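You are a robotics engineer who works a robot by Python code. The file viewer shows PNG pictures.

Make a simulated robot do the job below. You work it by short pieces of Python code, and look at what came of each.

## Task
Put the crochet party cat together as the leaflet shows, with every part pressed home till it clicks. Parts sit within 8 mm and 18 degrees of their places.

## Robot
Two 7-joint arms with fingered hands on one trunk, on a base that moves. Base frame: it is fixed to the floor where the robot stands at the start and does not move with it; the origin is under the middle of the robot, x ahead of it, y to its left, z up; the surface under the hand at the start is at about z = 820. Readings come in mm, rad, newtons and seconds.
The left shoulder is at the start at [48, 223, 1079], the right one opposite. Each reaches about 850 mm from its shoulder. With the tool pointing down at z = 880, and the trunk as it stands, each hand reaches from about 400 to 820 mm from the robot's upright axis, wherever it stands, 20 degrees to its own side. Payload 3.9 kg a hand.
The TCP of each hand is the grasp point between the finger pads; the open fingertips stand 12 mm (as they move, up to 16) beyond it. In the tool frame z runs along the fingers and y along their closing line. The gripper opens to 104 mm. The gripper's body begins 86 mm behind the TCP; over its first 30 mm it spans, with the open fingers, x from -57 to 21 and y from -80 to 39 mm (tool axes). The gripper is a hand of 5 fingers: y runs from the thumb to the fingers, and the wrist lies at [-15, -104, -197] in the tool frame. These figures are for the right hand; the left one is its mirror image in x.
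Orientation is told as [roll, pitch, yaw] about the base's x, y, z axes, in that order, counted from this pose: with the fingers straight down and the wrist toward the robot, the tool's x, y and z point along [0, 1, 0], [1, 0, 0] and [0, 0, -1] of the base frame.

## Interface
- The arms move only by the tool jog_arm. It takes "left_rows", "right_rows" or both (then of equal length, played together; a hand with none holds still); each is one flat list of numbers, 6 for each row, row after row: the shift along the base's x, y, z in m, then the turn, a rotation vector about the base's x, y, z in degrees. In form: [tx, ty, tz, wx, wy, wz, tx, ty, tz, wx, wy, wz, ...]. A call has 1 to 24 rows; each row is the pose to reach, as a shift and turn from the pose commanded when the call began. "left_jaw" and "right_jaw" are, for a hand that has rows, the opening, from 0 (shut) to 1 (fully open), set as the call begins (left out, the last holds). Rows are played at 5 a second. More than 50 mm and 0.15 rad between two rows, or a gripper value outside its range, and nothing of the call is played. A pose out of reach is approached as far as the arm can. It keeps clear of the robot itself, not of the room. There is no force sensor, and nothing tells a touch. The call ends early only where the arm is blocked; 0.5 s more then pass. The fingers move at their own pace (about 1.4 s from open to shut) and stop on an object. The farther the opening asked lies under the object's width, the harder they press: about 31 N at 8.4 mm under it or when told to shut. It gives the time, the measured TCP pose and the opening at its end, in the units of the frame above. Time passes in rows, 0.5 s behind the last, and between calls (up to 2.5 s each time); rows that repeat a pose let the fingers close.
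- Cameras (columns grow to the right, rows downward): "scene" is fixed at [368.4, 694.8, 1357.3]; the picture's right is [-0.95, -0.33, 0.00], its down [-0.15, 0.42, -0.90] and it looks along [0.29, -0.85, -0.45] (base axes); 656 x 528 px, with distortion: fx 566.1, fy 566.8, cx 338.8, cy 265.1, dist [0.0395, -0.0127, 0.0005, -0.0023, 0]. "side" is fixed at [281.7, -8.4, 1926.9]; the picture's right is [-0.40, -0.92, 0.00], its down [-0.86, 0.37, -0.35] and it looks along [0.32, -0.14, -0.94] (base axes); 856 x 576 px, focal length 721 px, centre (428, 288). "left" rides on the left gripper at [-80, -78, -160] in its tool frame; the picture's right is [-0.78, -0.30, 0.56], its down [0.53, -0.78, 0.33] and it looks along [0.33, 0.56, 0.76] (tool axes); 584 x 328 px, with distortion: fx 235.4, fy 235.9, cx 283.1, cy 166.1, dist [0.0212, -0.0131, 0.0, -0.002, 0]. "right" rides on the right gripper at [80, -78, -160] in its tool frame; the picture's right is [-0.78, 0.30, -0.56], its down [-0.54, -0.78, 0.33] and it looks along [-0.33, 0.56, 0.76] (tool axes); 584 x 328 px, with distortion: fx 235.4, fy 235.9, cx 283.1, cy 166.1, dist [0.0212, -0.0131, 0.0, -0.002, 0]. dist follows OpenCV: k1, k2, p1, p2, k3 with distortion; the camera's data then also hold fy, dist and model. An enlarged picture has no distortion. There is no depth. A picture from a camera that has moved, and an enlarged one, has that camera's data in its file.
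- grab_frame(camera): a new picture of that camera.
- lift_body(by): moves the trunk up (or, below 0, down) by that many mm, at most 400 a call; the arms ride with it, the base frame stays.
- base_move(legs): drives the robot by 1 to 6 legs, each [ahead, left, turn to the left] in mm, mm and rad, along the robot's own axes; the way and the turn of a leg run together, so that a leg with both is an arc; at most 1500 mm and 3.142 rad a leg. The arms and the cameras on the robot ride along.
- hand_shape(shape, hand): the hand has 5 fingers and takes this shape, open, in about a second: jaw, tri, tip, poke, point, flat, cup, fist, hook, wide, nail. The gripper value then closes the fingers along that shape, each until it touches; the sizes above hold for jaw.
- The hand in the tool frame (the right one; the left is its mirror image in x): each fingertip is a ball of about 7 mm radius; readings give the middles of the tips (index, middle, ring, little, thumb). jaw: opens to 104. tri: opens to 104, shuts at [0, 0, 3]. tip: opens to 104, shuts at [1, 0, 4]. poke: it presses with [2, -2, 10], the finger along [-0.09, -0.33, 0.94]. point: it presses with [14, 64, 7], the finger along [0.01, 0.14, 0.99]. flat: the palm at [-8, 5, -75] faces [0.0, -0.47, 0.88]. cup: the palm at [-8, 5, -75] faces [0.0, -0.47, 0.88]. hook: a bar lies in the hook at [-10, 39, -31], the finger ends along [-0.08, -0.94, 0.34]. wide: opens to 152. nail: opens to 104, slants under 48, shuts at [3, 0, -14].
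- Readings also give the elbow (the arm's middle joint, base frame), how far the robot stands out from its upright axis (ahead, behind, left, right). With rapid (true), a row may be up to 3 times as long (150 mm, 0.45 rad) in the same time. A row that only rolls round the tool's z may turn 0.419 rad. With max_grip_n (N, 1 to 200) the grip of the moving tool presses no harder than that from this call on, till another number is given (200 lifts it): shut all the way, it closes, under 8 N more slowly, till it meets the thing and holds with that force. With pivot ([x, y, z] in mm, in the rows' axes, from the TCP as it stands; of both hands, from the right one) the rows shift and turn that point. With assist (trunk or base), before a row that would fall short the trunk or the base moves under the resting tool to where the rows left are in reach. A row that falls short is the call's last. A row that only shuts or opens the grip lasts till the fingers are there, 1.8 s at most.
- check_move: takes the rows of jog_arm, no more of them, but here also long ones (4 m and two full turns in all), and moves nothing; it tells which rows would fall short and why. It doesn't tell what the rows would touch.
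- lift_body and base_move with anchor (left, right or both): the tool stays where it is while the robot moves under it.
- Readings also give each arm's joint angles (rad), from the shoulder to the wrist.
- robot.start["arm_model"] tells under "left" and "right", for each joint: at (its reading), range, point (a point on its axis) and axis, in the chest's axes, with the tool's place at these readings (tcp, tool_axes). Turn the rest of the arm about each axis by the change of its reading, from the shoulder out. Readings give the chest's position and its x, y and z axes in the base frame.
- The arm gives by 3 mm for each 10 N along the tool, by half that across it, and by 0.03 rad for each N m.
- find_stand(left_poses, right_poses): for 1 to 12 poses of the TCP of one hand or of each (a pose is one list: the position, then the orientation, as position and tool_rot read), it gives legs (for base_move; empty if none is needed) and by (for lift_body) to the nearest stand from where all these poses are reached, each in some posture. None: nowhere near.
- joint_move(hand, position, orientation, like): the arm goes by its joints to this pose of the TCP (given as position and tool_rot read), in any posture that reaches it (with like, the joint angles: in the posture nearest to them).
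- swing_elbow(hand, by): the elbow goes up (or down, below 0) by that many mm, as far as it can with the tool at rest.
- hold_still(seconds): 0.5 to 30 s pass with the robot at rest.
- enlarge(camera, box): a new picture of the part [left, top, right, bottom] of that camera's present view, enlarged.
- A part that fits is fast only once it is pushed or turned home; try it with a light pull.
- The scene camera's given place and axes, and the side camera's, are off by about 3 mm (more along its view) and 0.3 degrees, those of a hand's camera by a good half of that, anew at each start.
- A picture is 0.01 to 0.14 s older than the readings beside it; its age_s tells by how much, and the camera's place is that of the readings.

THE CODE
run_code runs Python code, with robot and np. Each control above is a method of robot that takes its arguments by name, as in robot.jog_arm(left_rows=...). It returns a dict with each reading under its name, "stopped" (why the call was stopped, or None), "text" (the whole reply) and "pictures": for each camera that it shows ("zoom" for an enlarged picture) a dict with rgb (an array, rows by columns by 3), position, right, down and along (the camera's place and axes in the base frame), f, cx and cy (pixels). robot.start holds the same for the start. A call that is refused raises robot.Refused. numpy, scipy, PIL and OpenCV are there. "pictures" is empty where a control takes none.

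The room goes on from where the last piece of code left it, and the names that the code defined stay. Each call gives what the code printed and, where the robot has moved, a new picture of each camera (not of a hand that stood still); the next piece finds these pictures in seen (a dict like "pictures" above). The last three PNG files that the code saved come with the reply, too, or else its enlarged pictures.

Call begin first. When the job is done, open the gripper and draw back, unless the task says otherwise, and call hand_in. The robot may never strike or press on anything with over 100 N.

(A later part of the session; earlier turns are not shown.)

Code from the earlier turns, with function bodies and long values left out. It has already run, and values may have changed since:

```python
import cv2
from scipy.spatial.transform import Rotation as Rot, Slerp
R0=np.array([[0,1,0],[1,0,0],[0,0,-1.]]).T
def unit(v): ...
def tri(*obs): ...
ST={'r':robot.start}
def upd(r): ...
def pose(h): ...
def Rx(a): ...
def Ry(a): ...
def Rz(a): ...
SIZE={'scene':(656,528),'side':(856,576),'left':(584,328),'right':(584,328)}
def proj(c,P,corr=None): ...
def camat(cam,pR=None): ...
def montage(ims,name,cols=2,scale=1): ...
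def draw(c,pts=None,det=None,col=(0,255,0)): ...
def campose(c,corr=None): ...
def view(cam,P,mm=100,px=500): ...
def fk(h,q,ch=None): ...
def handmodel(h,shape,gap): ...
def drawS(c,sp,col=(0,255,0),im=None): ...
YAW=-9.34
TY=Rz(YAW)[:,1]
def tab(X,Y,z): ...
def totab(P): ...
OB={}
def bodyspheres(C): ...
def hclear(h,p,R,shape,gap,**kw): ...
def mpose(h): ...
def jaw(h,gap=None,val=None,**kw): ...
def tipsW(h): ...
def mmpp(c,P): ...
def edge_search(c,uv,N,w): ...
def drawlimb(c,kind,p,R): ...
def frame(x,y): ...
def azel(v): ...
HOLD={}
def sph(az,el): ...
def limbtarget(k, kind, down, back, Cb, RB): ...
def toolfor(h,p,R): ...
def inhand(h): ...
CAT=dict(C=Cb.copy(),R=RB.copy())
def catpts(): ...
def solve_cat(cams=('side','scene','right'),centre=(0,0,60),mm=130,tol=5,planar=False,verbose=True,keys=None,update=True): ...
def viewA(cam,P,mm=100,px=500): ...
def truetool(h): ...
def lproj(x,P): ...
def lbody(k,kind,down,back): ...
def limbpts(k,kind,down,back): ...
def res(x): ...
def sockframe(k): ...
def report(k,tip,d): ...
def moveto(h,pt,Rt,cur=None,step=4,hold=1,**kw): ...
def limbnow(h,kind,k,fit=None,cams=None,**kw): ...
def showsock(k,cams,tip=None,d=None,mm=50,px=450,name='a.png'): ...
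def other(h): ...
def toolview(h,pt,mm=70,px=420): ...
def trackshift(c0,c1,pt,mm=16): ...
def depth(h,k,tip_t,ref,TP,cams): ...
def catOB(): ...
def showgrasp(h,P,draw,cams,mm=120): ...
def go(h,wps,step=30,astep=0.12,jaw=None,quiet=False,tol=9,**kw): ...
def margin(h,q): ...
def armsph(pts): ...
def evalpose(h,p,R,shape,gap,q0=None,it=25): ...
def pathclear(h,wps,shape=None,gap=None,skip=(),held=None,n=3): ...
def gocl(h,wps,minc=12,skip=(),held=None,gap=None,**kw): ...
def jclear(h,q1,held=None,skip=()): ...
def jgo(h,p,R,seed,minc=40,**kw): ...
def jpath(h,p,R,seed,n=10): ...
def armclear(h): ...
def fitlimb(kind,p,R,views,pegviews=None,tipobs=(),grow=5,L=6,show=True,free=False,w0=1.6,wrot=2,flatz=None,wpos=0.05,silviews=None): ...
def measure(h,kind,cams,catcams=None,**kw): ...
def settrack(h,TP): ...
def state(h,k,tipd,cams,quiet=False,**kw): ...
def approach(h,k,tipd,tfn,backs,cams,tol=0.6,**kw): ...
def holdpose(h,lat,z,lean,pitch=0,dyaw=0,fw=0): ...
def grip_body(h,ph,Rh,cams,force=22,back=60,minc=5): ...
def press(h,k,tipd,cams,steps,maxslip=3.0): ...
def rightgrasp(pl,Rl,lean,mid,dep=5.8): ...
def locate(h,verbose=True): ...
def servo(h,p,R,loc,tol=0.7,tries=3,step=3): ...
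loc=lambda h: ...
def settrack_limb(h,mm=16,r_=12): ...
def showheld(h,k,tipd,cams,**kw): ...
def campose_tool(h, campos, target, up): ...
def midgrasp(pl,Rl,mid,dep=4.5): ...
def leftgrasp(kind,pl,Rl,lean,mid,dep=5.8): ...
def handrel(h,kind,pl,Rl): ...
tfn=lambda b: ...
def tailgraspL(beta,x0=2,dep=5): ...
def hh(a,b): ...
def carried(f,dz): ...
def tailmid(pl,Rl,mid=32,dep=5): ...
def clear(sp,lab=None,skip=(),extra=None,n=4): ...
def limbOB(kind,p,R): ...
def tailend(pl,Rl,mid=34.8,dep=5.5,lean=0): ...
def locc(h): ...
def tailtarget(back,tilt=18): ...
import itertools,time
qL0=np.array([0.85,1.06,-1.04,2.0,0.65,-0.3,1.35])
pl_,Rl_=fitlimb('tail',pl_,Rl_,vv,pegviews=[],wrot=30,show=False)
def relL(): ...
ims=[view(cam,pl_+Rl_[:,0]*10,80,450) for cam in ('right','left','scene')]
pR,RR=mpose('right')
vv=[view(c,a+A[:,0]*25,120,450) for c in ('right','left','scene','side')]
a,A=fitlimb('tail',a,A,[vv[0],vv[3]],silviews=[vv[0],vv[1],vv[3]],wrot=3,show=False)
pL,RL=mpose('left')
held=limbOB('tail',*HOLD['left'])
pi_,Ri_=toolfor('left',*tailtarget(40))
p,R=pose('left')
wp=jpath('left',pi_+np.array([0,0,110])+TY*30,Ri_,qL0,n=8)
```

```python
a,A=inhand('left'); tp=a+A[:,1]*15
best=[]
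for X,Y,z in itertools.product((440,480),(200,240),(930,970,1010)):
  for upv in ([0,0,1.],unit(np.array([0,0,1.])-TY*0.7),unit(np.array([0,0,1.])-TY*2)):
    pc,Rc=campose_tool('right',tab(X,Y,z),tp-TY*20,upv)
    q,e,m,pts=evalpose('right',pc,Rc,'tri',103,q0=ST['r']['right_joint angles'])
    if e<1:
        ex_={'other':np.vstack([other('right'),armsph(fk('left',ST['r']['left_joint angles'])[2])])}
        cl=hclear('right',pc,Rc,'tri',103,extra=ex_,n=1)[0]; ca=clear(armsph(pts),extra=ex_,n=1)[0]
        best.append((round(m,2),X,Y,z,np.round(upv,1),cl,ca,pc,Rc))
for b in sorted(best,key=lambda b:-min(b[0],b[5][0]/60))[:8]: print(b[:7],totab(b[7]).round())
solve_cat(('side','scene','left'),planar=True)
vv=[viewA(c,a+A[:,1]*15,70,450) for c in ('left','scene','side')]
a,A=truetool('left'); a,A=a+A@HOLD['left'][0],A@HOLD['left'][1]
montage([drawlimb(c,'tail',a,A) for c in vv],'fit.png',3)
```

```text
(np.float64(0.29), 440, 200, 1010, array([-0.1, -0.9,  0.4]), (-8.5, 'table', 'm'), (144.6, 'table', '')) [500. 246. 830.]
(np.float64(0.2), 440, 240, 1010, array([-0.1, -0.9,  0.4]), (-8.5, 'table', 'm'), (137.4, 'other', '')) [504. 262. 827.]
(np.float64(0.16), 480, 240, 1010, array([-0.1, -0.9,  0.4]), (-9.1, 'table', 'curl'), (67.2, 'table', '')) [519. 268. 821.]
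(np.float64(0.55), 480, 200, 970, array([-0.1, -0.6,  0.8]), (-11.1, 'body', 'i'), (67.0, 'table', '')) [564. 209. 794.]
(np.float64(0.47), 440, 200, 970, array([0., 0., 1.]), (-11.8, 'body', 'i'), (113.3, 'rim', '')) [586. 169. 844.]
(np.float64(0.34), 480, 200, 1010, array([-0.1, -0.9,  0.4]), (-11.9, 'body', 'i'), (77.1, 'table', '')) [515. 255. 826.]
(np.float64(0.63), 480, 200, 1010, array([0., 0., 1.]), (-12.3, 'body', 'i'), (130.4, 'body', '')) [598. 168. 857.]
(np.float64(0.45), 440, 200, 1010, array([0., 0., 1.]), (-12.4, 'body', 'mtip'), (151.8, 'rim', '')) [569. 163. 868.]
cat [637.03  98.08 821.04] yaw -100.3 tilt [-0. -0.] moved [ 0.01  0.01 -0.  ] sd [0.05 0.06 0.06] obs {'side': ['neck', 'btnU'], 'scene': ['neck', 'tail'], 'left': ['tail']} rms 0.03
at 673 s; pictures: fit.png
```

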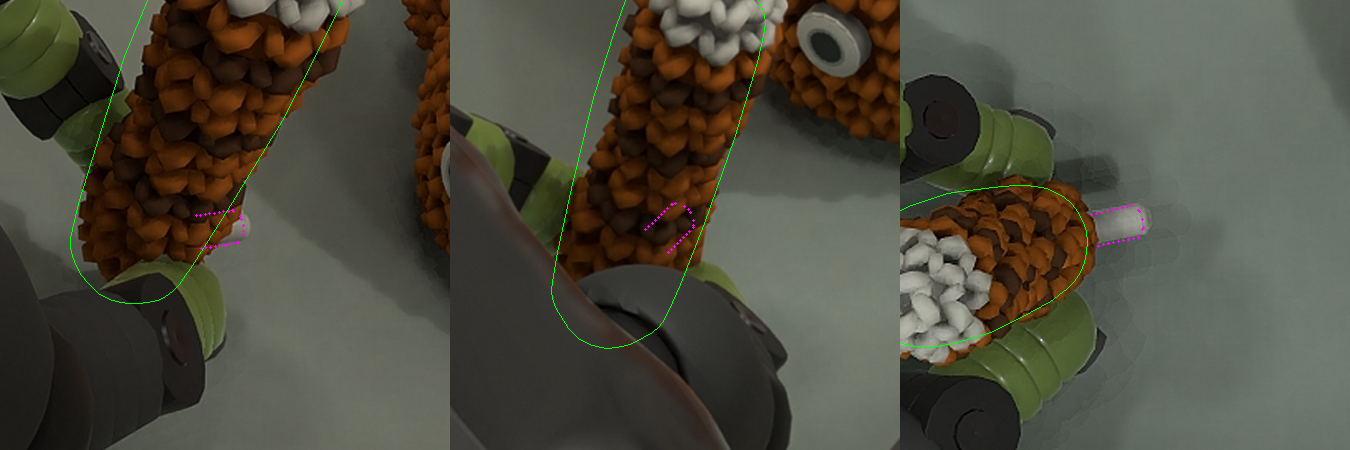

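```python
def losclear(o,P,sp,stop=6):
    d=unit(P-o); L_=np.linalg.norm(P-o)-stop; t_=np.clip((sp[:,:3]-o)@d,0,L_)
    return (np.linalg.norm(sp[:,:3]-o-t_[:,None]*d,axis=1)-sp[:,3]).min()
def findview(h,targets,score,box,shape,gap,N=3000,minc=25,seed=0,occ=None,q0=None,top=5,rots=((-40,90),(-70,30),(-30,80))):
    rng=np.random.default_rng(seed); o_='left' if h=='right' else 'right'
    osp=np.vstack([other(h),armsph(fk(o_,ST['r'][o_+'_joint angles'])[2])]); ex_={'other':osp}
    occ=np.vstack([osp]+([occ] if occ is not None else [])); hm=handmodel(h,shape,gap); keep=np.array([l!='cam' for l in hm[1]])
    c=[]; W_,H_=SIZE[h]; sg=1 if h=='right' else -1
    for i in range(N):
        p=tab(*[rng.uniform(*b) for b in box]); R=Rz(YAW+sg*rng.uniform(*rots[0]))@Ry(rng.uniform(*rots[1]))@Rx(sg*rng.uniform(*rots[2]))@R0
        cc=camat(h,(p,R)); o,Rc=campose(cc); ok=True; own=np.c_[hm[0][keep,:3]@R.T+p,hm[0][keep,3]]
        for P in targets:
            if ((P-o)@Rc)[2]<60: ok=False;break
            uv=proj(cc,P)
            if not(35<uv[0]<W_-35 and 30<uv[1]<H_-30) or losclear(o,P,own)<8 or losclear(o,P,occ)<1: ok=False;break
        if ok: c.append((score(o),p,R))
    c.sort(key=lambda x:x[0]); out=[]
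    for s,p,R in c[:250]:
        cl=hclear(h,p,R,shape,gap,extra=ex_,n=1)[0]
        if cl[0]<minc: continue
        q,e,m,pts=evalpose(h,p,R,shape,gap,q0=q0 if q0 is not None else ST['r'][h+'_joint angles'])
        if e>1 or m<0.3 or clear(armsph(pts),extra=ex_,n=1)[0][0]<minc: continue
        out.append((p,R,q)); print(round(s,1),totab(p).round(),'cam',totab(camat(h,(p,R))['position']).round(),cl,round(m,2),q.round(1))
        if len(out)>=top: break
    return out
a,A=inhand('left'); tp=a+A[:,1]*16; s_=sockframe('tail')[0]
def sc(o): v=unit(o-tp); return abs(v@A[:,0])*100+abs(v@A[:,1])*60+np.linalg.norm(o-tp)*0.1
out=findview('right',[tp],sc,((380,600),(30,220),(860,1000)),'tri',103,N=8000,occ=OB['body'])
```

```text
75.8 [461. 126. 874.] cam [303. 239. 857.] (36.0, 'table', 'ttip') 0.44 [ 0.2  0.2 -1.3  2.1 -1.7 -1.5  1.1]
79.1 [414. 162. 863.] cam [231. 228. 844.] (84.7, 'table', 'ttip') 0.34 [ 0.2  0.3 -1.5  2.2 -1.6 -1.4  1. ]
80.8 [391. 155. 862.] cam [217. 244. 857.] (101.7, 'table', 'ttip') 0.49 [ 0.1  0.2 -1.4  2.  -1.9 -1.5  1.6]
82.9 [435. 130. 879.] cam [256. 203. 850.] (59.4, 'table', 'ttip') 0.31 [ 0.3  0.3 -1.5  2.2 -1.6 -1.4  1.1]
84.1 [404. 196. 886.] cam [216. 249. 874.] (89.1, 'table', 'ttip') 0.43 [ 0.3  0.2 -1.5  2.1 -1.7 -1.4  1.5]
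at 673 s; pictures: none, as the robot has not moved
```

```python
def meas_tail():
    solve_cat(('side','scene','left'),planar=True,verbose=False)
    p,R=truetool('left'); t,Q=HOLD['left']; a,A=p+R@t,R@Q
    vv=[viewA(c,a+A[:,0]*25+A[:,1]*5,110,600) for c in ('left','side','scene')]
    pv=[viewA(c,a+A[:,1]*14,50,400) for c in ('left','side')]
    a,A=fitlimb('tail',a,A,vv,pegviews=pv,L=4.5,w0=1.6,wrot=3,silviews=vv[:2])
    HOLD['left']=(R.T@(a-p),R.T@A); print('hold',HOLD['left'][0],'tip',HOLD['left'][0]+HOLD['left'][1][:,1]*18,'change',np.degrees(Rot.from_matrix(HOLD['left'][1]@Q.T).as_rotvec()))
    return a,A
t,Q=HOLD['left']; HOLD['left']=(t+Q[:,1]*1.2,Q)
meas_tail()
moveto('left',*toolfor('left',*tailtarget(14)),step=5,hold=2)
a,A=meas_tail()
s,Qs=sockframe('tail'); print(Qs.T@(a+A[:,1]*18-s),np.degrees(Qs.T@A[:,1]))
```

```text
limb [654.09 196.73 844.63] axis [166.4  69. ] peg [-103.1    0.2] tip [650.   179.2  844.68]
hold [ 2.75 -0.95  6.68] tip [-9.3  -2.44 19.97] change [-0.04 -1.62  3.78]
limb [651.3  170.85 852.22] axis [-159.    68.8] peg [-99.3 -11.1] tip [648.44 153.41 848.76]
hold [0.17 0.14 4.26] tip [-8.98 -2.16 19.59] change [ 1.39 11.27  2.51]
[14.16 -1.19  1.9 ] [-56.22  -1.18 -11.01]
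at 675 s; pictures: scene, left, side, fit.png
```

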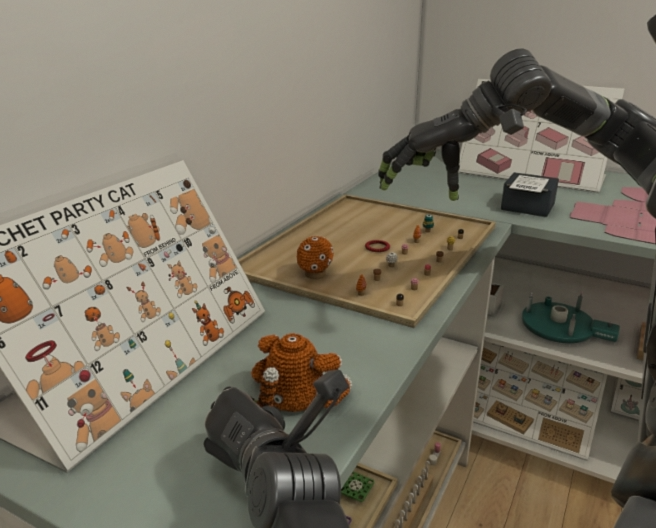

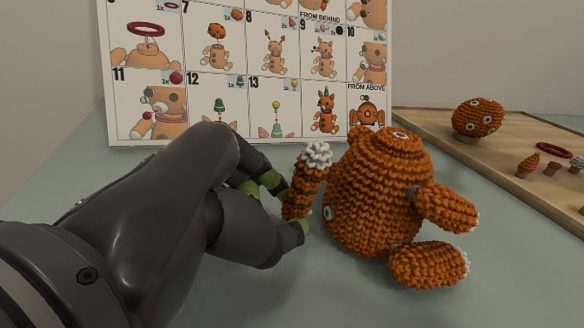

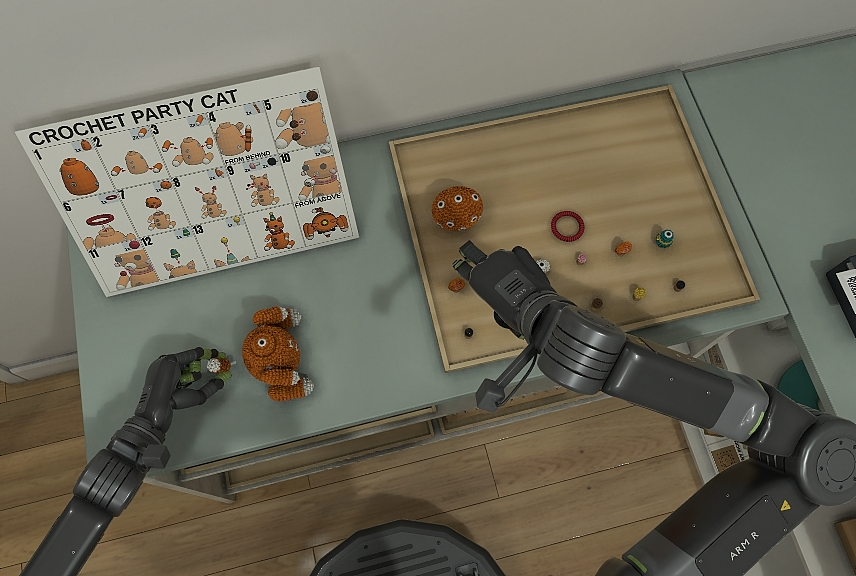

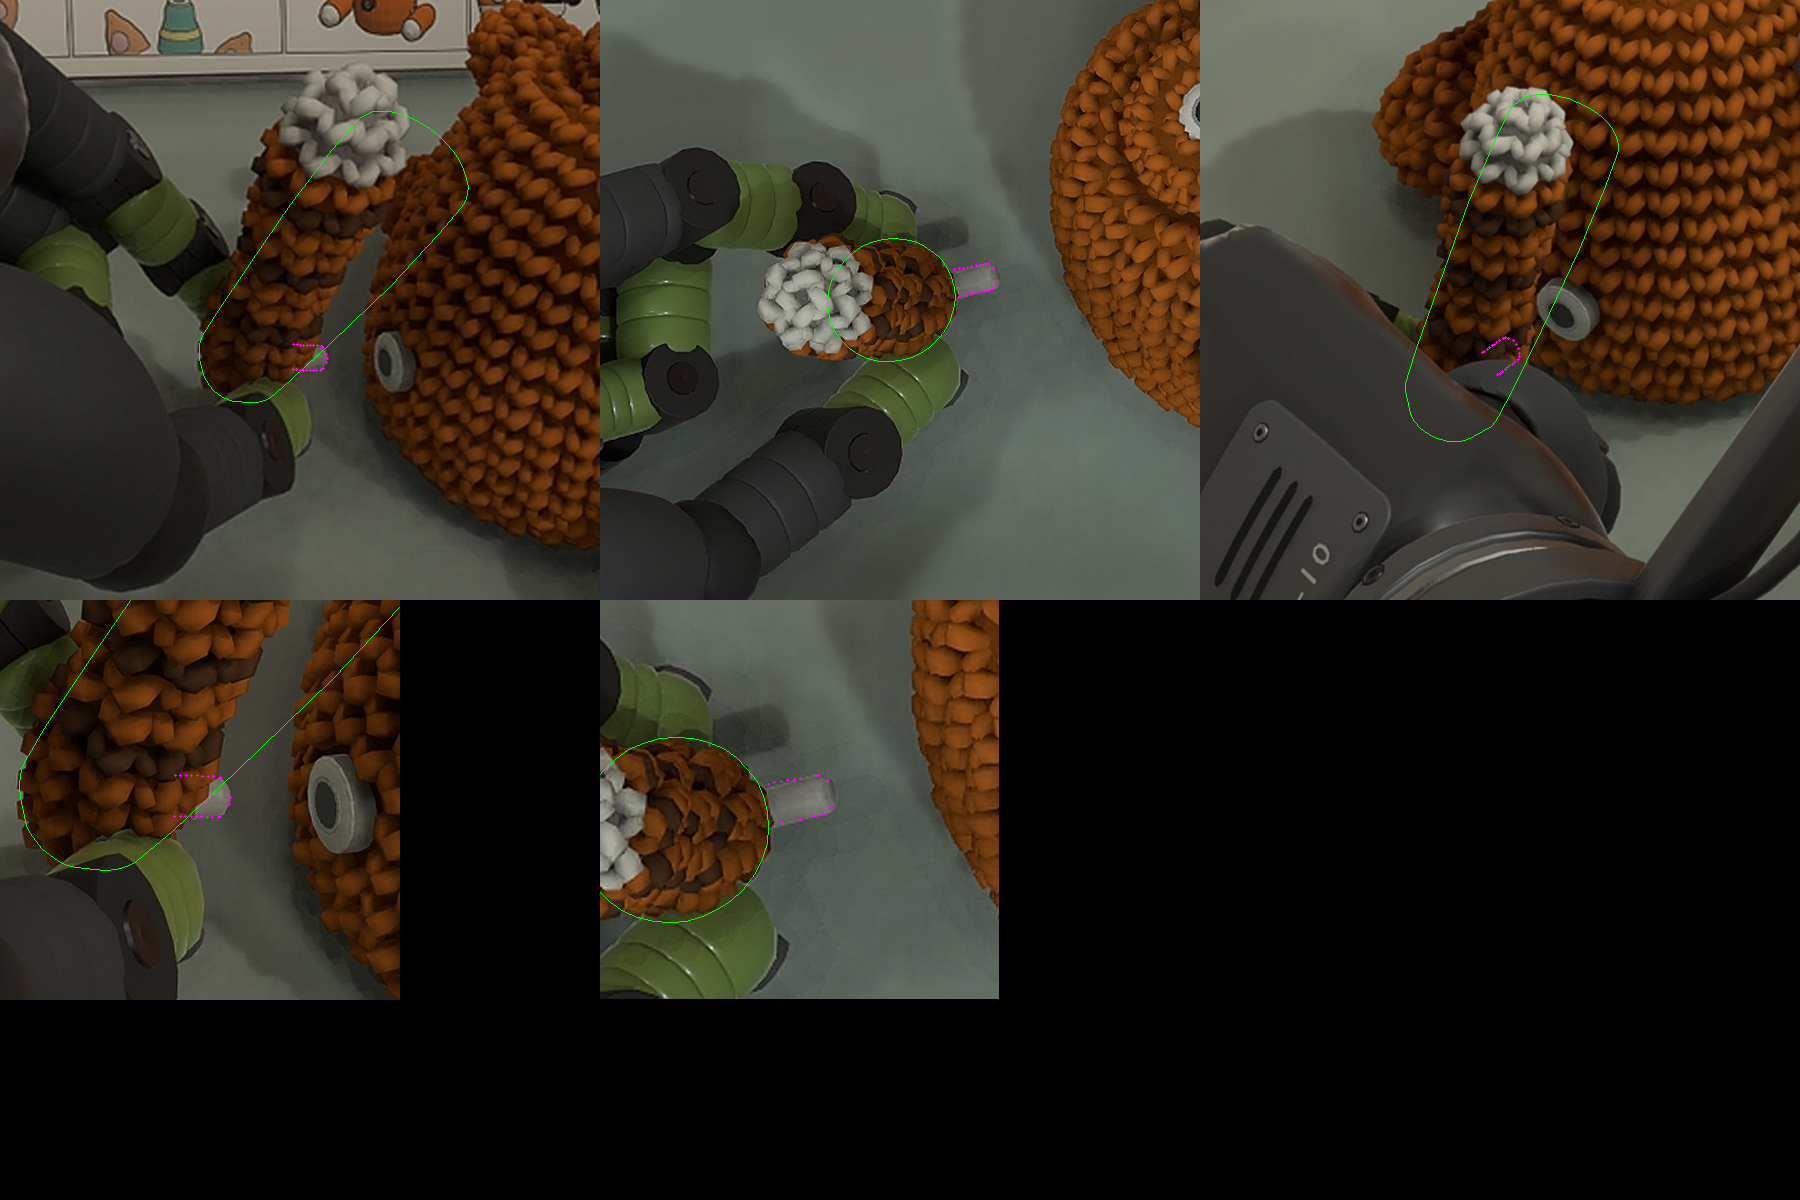

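```python
p,R=truetool('left'); t,Q=HOLD['left']; a,A=p+R@t,R@Q
c0=a+A[:,0]*0
tipT=np.array([-9.12,-2.28,19.8]); tipW=p+R@tipT
vv=[viewA(c,tipW+np.array([0,0,35])+TY*10,110,600) for c in ('left','side','scene')]
def whitec(c,guess,r=16):
    im=cv2.GaussianBlur(c['rgb'],(0,0),3).astype(float); m=(im[...,2]>0.75*im[...,0])&(im[...,0]>im[...,1]*0.995)&(im[...,0]>100)
    u=proj(c,guess); yy,xx=np.mgrid[:m.shape[0],:m.shape[1]]; m&=np.hypot(xx-u[0],yy-u[1])<r/mmpp(c,guess)
    m=cv2.morphologyEx(m.astype(np.uint8),cv2.MORPH_CLOSE,np.ones((21,21),np.uint8)); n,lab,st,cen=cv2.connectedComponentsWithStats(m); i=1+st[1:,4].argmax(); return cen[i]
pt_,Rt_=tailtarget(14); g=pt_+Rt_[:,0]*72
uvs=[whitec(c,g) for c in vv]; W_,e=tri(*zip(vv,uvs)); print(W_,e,Rt_.T@(W_-pt_))
# solve: origin o with tip=o+18*y, W=o+L*x
y0=Rt_[:,1]; v_=W_-tipW; Ln=np.sqrt(v_@v_-18**2); print('L',Ln)
Rn,_=Rot.align_vectors([unit(v_),y0],[unit(np.array([Ln,-18,0])),[0,1,0]],weights=[1e4,1]); A=Rn.as_matrix(); a=tipW-A[:,1]*18
print(np.degrees(Rot.from_matrix(Rt_.T@A).as_rotvec()))
HOLD['left']=(R.T@(a-p),R.T@A); print(HOLD['left'])
montage([draw({**c,'rgb':drawlimb(c,'tail',a,A)},{'w':W_}) for c in vv],'fit.png',3)
```

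```text
[633.99 173.14 917.14] [1.28, 0.57, 1.18] [71.98  1.08  5.91]
L 70.45425344829667
[-0.02 -3.48  0.8 ]
(array([ 2.64, -0.66,  6.27]), array([[-0.76, -0.65, -0.01],
       [ 0.06, -0.09,  0.99],
       [-0.65,  0.75,  0.11]]))
at 675 s; pictures: fit.png
```

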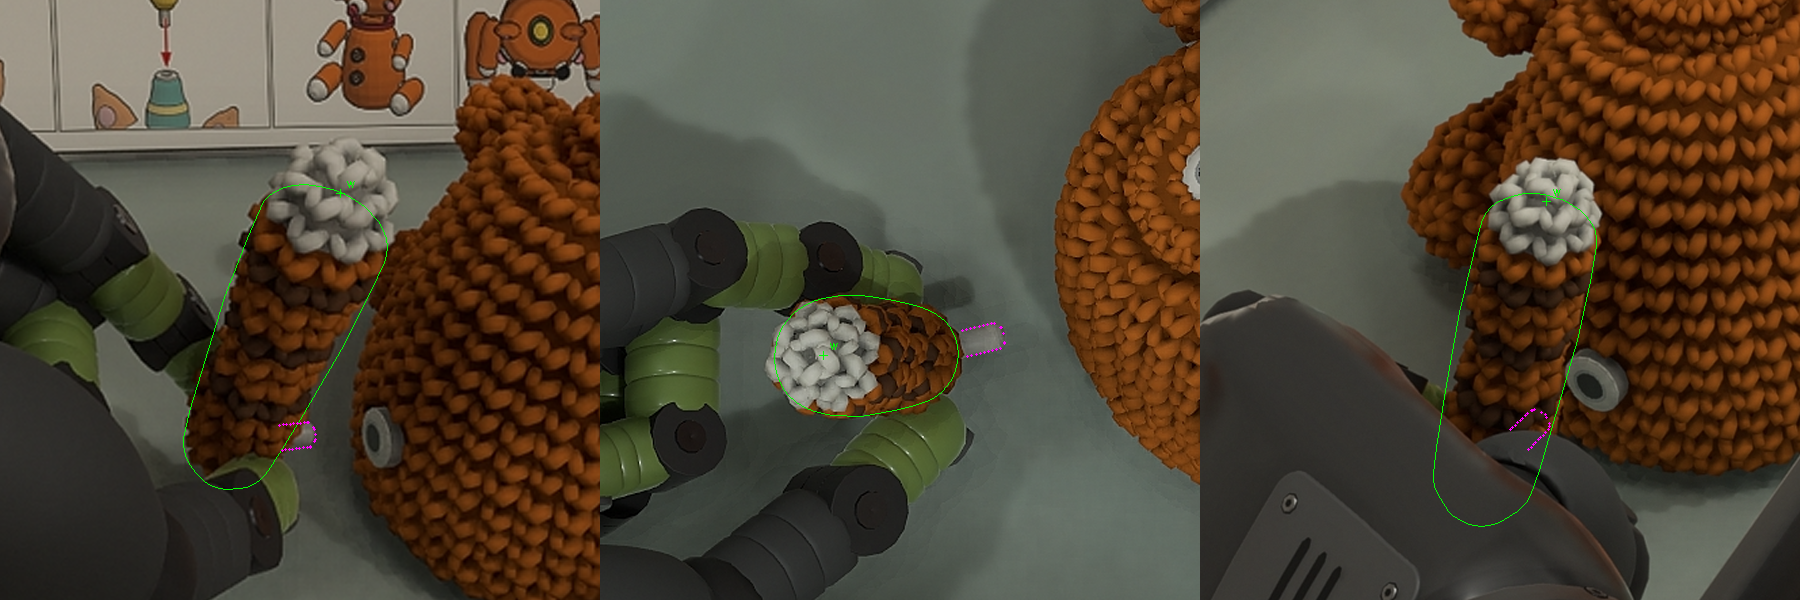

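```python
settrack_limb('left',mm=14,r_=9)
CL=('side','scene','left')
e=approach('left','tail',18,tailtarget,[8.5,3],CL,planar=True)
showheld('left','tail',18,CL)
```

```text
tail out/side/up [ 8.39 -0.52  1.28] ang [ 0.02 -0.28] shift [ 0.02 -0.01 -0.01] (0.98) | cat moved [-0.06  0.04 -0.05] z 821.0 yaw -100.3 tilt [-0. -0.]
tail out/side/up [ 3.89  0.06 -2.64] ang [ 0.03 -0.17] shift [ 0.52 -0.31  0.  ] (0.92) | cat moved [ 0.  0. -0.] z 821.0 yaw -100.3 tilt [-0. -0.]
tail out/side/up [ 2.18 -0.15 -0.2 ] ang [0.05 0.24] shift [ 0.53 -0.31 -0.  ] (0.92) | cat moved [ 0. -0. -0.] z 821.0 yaw -100.3 tilt [-0. -0.]
at 678 s; pictures: scene, left, side, a.png
```

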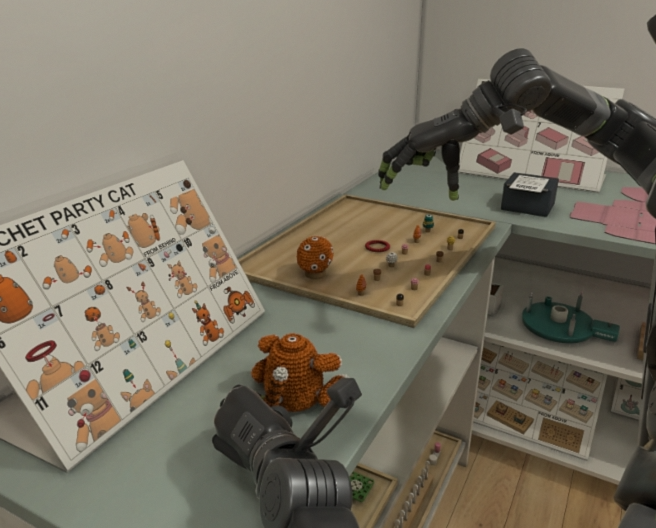

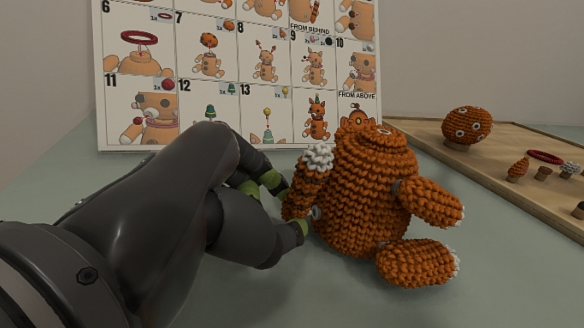

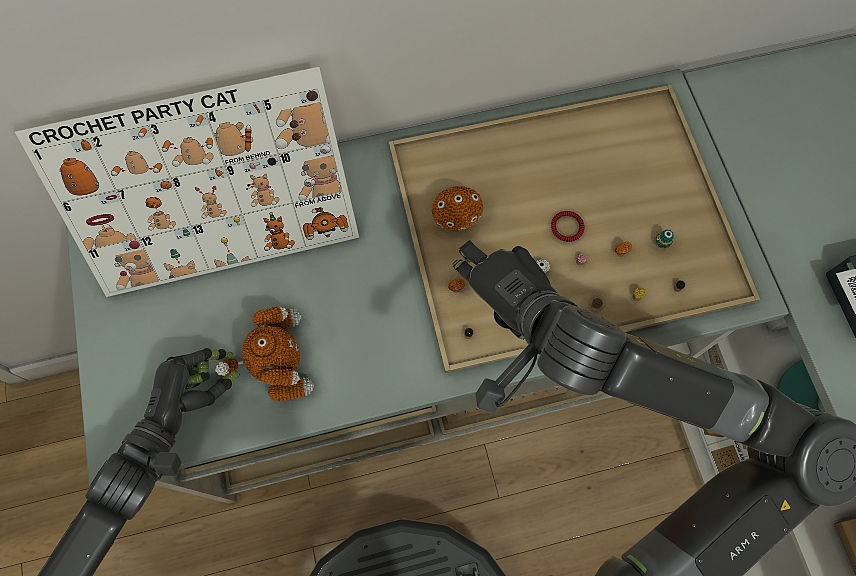

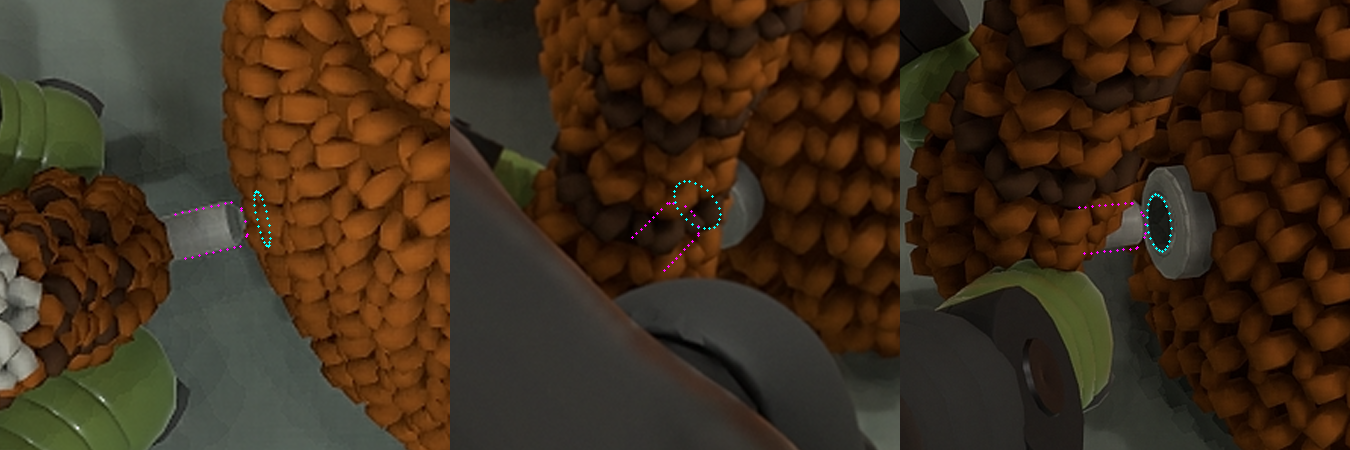

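```python
press('left','tail',18,CL,[3,2.5])
showheld('left','tail',18,CL)
```

```text
3.0 tail out/side/up [-0.46  0.56  1.31] ang [0.05 0.32] shift [ 0.53 -0.31 -0.  ] (0.92) | cat moved [ 0.06  0.3  -0.  ] z 821.0 yaw -100.2 tilt [-0.04 -0.2 ]
  5.5 tail out/side/up [-1.97  0.47  0.17] ang [0.05 0.41] shift [ 0.55 -0.42  0.07] (0.89) | cat moved [-0. -0. -0.] z 821.0 yaw -100.2 tilt [-0.03 -0.2 ]
at 679 s; pictures: scene, left, side, a.png
```

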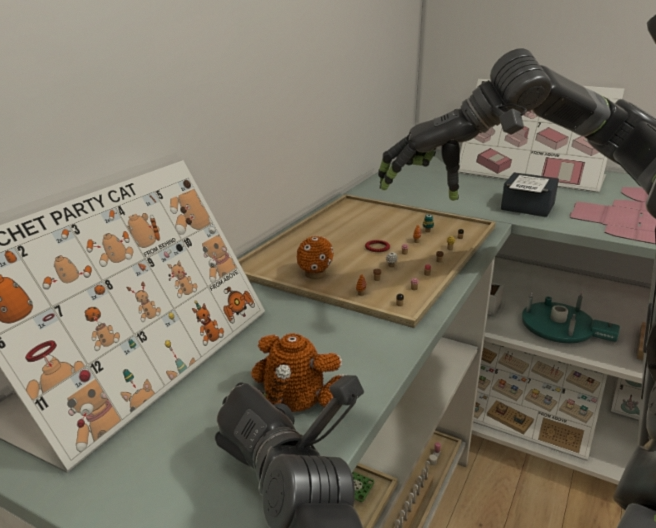

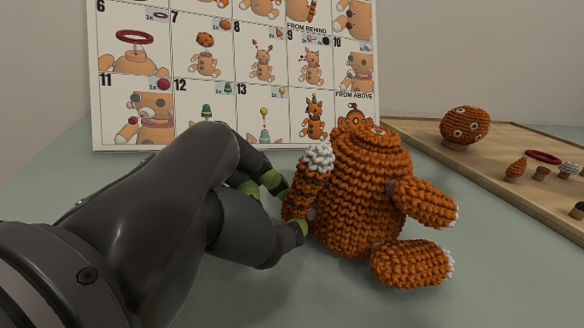

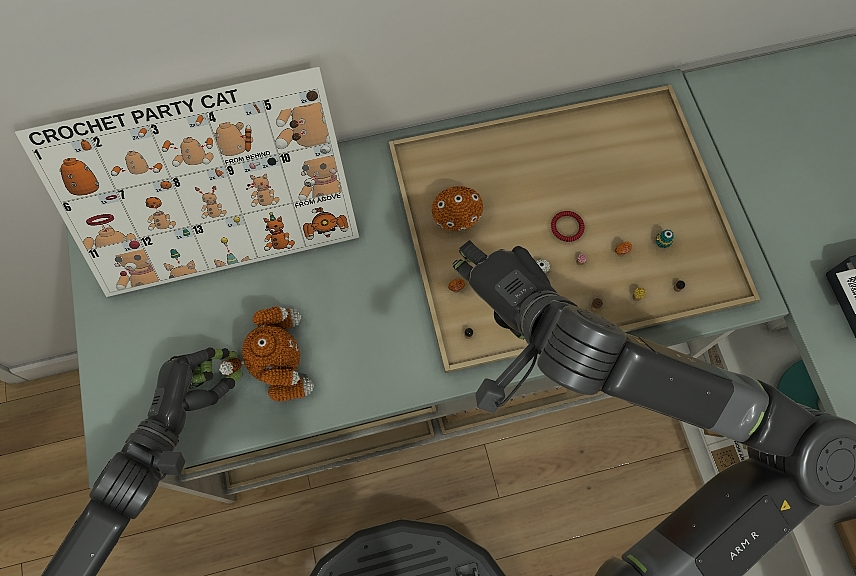

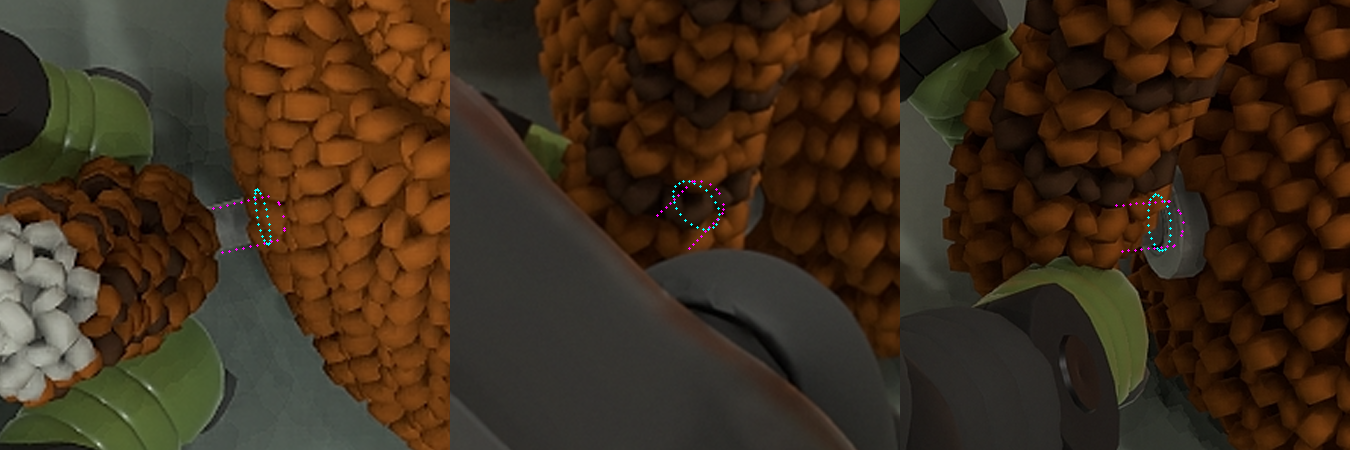

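```python
press('left','tail',18,CL,[2.0])
def vblock(h,side,z,lean,gap,rad,dyaw=0):
    # side=+1: on the cat's front, -1: on its back; hand comes from its own side
    sg=1 if h=='right' else -1; n=CAT['R'][:,0]*side; az=azel(-n)[0]
    Rh=Rz(az-sg*90+dyaw)@Rx(sg*lean)@R0; g=gap/2+7
    x=np.sqrt((rad+7)**2-g**2)
    return CAT['C']+n*x+np.array([0,0,z])-Rh[:,2]*3.7,Rh
for lean in (40,50,60):
  for gap in (22,30):
    ph,Rh=vblock('right',1,27,lean,gap,40)
    limbs={'limbs':OB['body'][len(bodyspheres(CAT['C'])):]}
    print(lean,gap,hclear('right',ph,Rh,'tip',gap,extra=limbs,n=4),evalpose('right',ph,Rh,'tip',gap)[:3])
print(limbs['limbs'].shape, totab(CAT['C']))
```

```text
2.0 tail out/side/up [-5.03  0.77  0.13] ang [0.27 0.44] shift [ 0.68 -0.46  0.04] (0.86) | cat moved [-0.11 -0.1  -0.01] z 821.0 yaw -100.1 tilt [-0.04 -0.15]
40 22 [(-1.9, 'body', 'ttip'), (16.9, 'limbs', 'itip'), (19.7, 'table', 'itip'), (118.6, 'rim', 'palm')] (array([ 1.14,  0.59, -1.24,  1.94,  0.63, -0.97,  1.63]), np.float64(0.0021182162258213204), np.float64(0.5746192082736103))
40 30 [(-2.4, 'body', 'ttip'), (13.5, 'limbs', 'itip'), (19.7, 'table', 'itip'), (120.2, 'rim', 'palm')] (array([ 1.14,  0.58, -1.24,  1.94,  0.62, -0.97,  1.63]), np.float64(0.002137419709738909), np.float64(0.5769377916574328))
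50 22 [(-1.8, 'body', 'itip'), (13.3, 'table', 'curl'), (16.7, 'limbs', 'itip'), (93.2, 'rim', 'wrist')] (array([ 1.02,  0.63, -1.16,  1.93,  0.6 , -0.78,  1.65]), np.float64(0.0022556346489795657), np.float64(0.5804069019787523))
50 30 [(-2.3, 'body', 'ttip'), (13.3, 'limbs', 'ttip'), (13.3, 'table', 'curl'), (94.2, 'rim', 'wrist')] (array([ 1.02,  0.63, -1.16,  1.93,  0.6 , -0.79,  1.65]), np.float64(0.00228600457207562), np.float64(0.5822747859111252))
60 22 [(-1.8, 'body', 'itip'), (2.6, 'table', 'curl'), (16.5, 'limbs', 'itip'), (61.2, 'rim', 'wrist')] (array([ 0.89,  0.65, -1.08,  1.9 ,  0.6 , -0.59,  1.65]), np.float64(0.0017658906012936828), np.float64(0.6084421863080287))
60 30 [(-2.2, 'body', 'ttip'), (2.6, 'table', 'curl'), (13.0, 'limbs', 'ttip'), (61.8, 'rim', 'wrist')] (array([ 0.89,  0.64, -1.08,  1.9 ,  0.6 , -0.59,  1.65]), np.float64(0.001795844653259437), np.float64(0.6099496004219083))
(42, 4) [612.58 200.35 821.02]
at 680 s; pictures: scene, side, 1727_zoom.png, 1728_zoom.png, 1730_zoom.png
```

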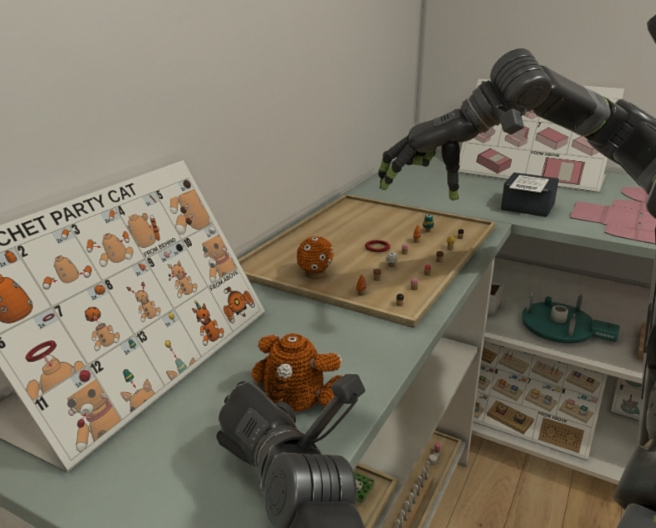

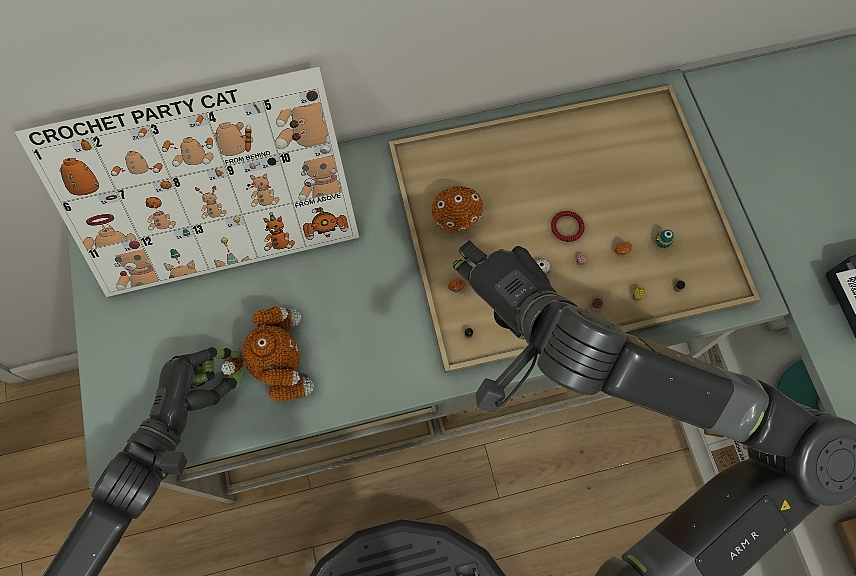

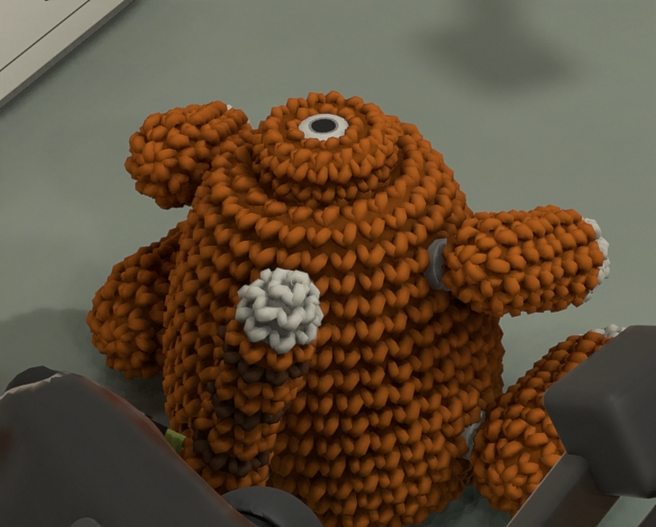

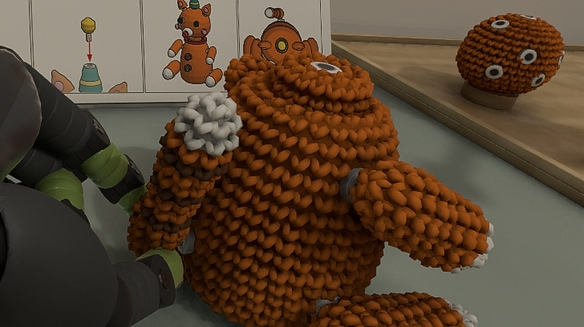

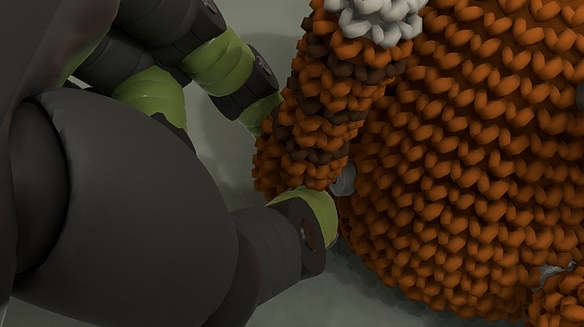

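```python
upd(robot.hand_shape(shape='tip',hand='right')); jaw('right',gap=24,max_grip_n=30)
ph,Rh=vblock('right',1,27,48,24,40.5); n=CAT['R'][:,0]
gocl('right',[(tab(590,20,980),Rh),(ph+n*45+[0,0,30],Rh)],step=20,astep=0.1)
CA=('side','scene','left','right')
solve_cat(CA,planar=True)
moveto('right',ph+n*10,Rh,step=6,hold=2); solve_cat(CA,planar=True,verbose=False)
ph,Rh=vblock('right',1,27,48,24,40.5)
moveto('right',ph+n*3,Rh,step=2.5,hold=2); state('left','tail',18,CA,planar=True)
moveto('right',ph,Rh,step=1.5,hold=2); state('left','tail',18,CA,planar=True)
print(CAT['R'].T@(truetool('right')[0]-ph))
```

```text
right gap 21.4 [[-0.2, 17.7, 4.1], [-8.7, -4.1, -48.0], [-24.8, -6.5, -55.3], [-36.5, -8.1, -62.5], [-0.3, -19.9, 3.9]]
clear [(43.8, 'body', 'itip', 15), (45.3, 'table', 'curl', 15), (86.8, 'rim', 'palm', 15)]
right at [622.8   7.6 879.7] err [-1.77  0.8   0.55] [-0.03 -0.11 -0.02] gap 24.1 q [ 1.22  0.8  -1.29  2.01  0.74 -0.74  1.68]
cat [637.05  98.12 821.03] yaw -100.4 tilt [ 0. -0.] moved [ 0.07 -0.16  0.01] sd [0.07 0.06 0.07] obs {'side': ['neck', 'btnU'], 'scene': ['neck'], 'left': ['neck'], 'right': ['neck', 'btnU', 'btnL']} rms 0.03
tail out/side/up [-4.55 -0.21 -0.31] ang [-0.02  0.16] shift [ 0.86 -0.5  -0.01] (0.87) | cat moved [-0.01 -0.02 -0.  ] z 821.0 yaw -100.4 tilt [ 0. -0.]
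tail out/side/up [-5.15 -0.1  -0.2 ] ang [-0.08  0.14] shift [ 0.81 -0.5   0.01] (0.87) | cat moved [ 0.07  0.26 -0.01] z 821.0 yaw -100.5 tilt [-0.  0.]
[ 0.58  0.61 -1.01]
at 692 s; pictures: scene, right, side, 1758_zoom.png, 1759_zoom.png, 1761_zoom.png
```

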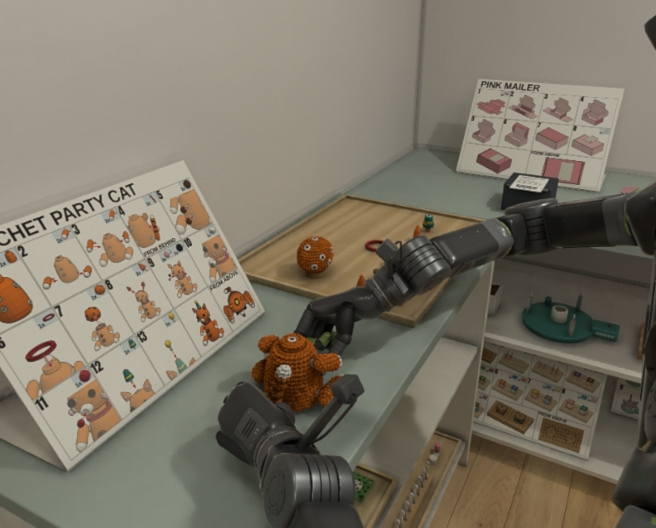

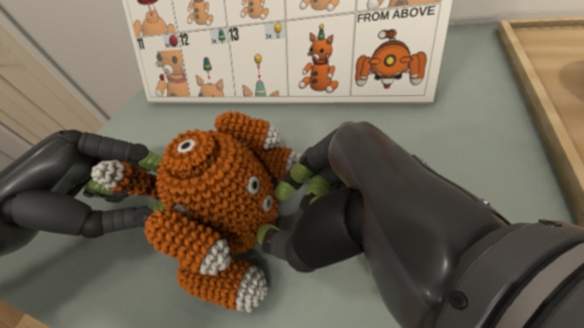

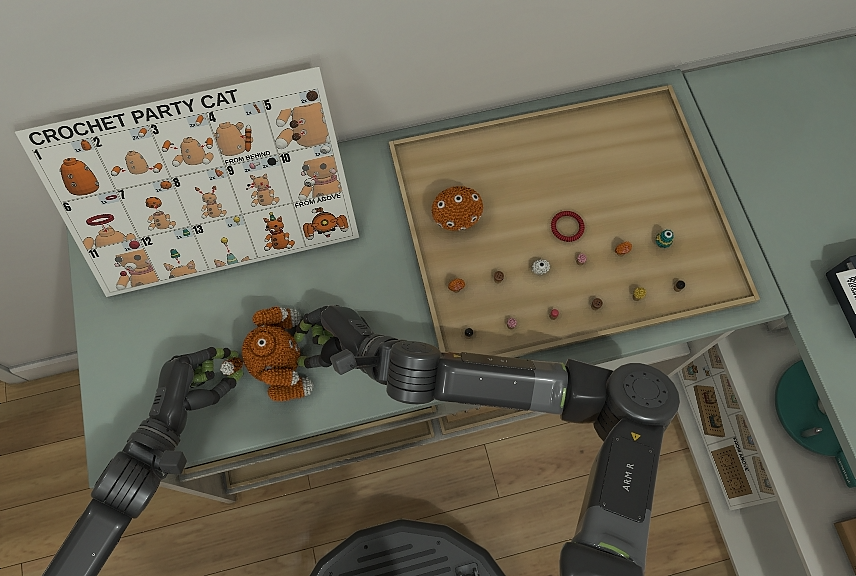

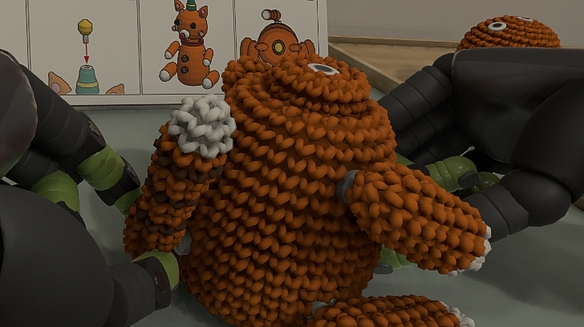

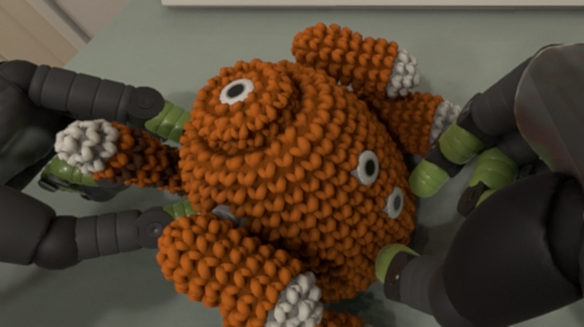

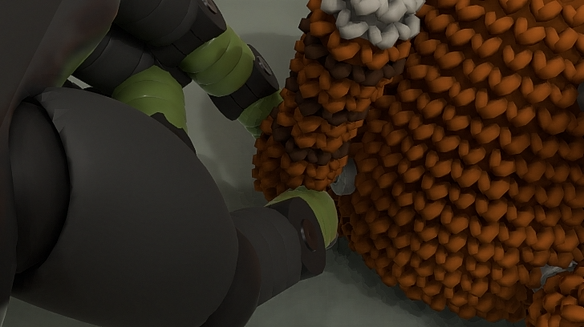

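```python
tot=press('left','tail',18,CA,[1.5,1.5,1.5,1.5,1.5])
showheld('left','tail',18,('side','left','right'))
```

```text
1.5 tail out/side/up [-5.83  0.52 -0.91] ang [-0.16  0.22] shift [ 0.92 -0.47 -0.06] (0.87) | cat moved [-0.01  0.1   0.02] z 821.0 yaw -100.4 tilt [-0.01 -0.02]
  3.0 tail out/side/up [-8.57 -0.54  0.95] ang [0.45 0.23] shift [ 0.78 -0.51  0.03] (0.86) | cat moved [-0.2   0.27 -0.  ] z 821.0 yaw -99.9 tilt [ 0.09 -0.05]
  4.5 tail out/side/up [-9.06  0.49 -0.94] ang [0.38 0.19] shift [ 1.   -0.47 -0.09] (0.87) | cat moved [-0.01  0.18 -0.02] z 821.0 yaw -100.0 tilt [ 0.07 -0.07]
  6.0 tail out/side/up [-8.96  0.94 -0.88] ang [ 0.4  -0.05] shift [ 1.12 -0.51 -0.12] (0.84) | cat moved [ 0.02 -0.55  0.01] z 821.0 yaw -100.0 tilt [0.04 0.19]
  7.5 tail out/side/up [-8.54  0.38 -0.06] ang [-0.05  0.34] shift [ 1.57 -0.44 -0.37] (0.82) | cat moved [-0.05  0.2  -0.  ] z 821.0 yaw -100.3 tilt [-0.02 -0.15]
at 696 s; pictures: scene, right, left, side, a.png
```

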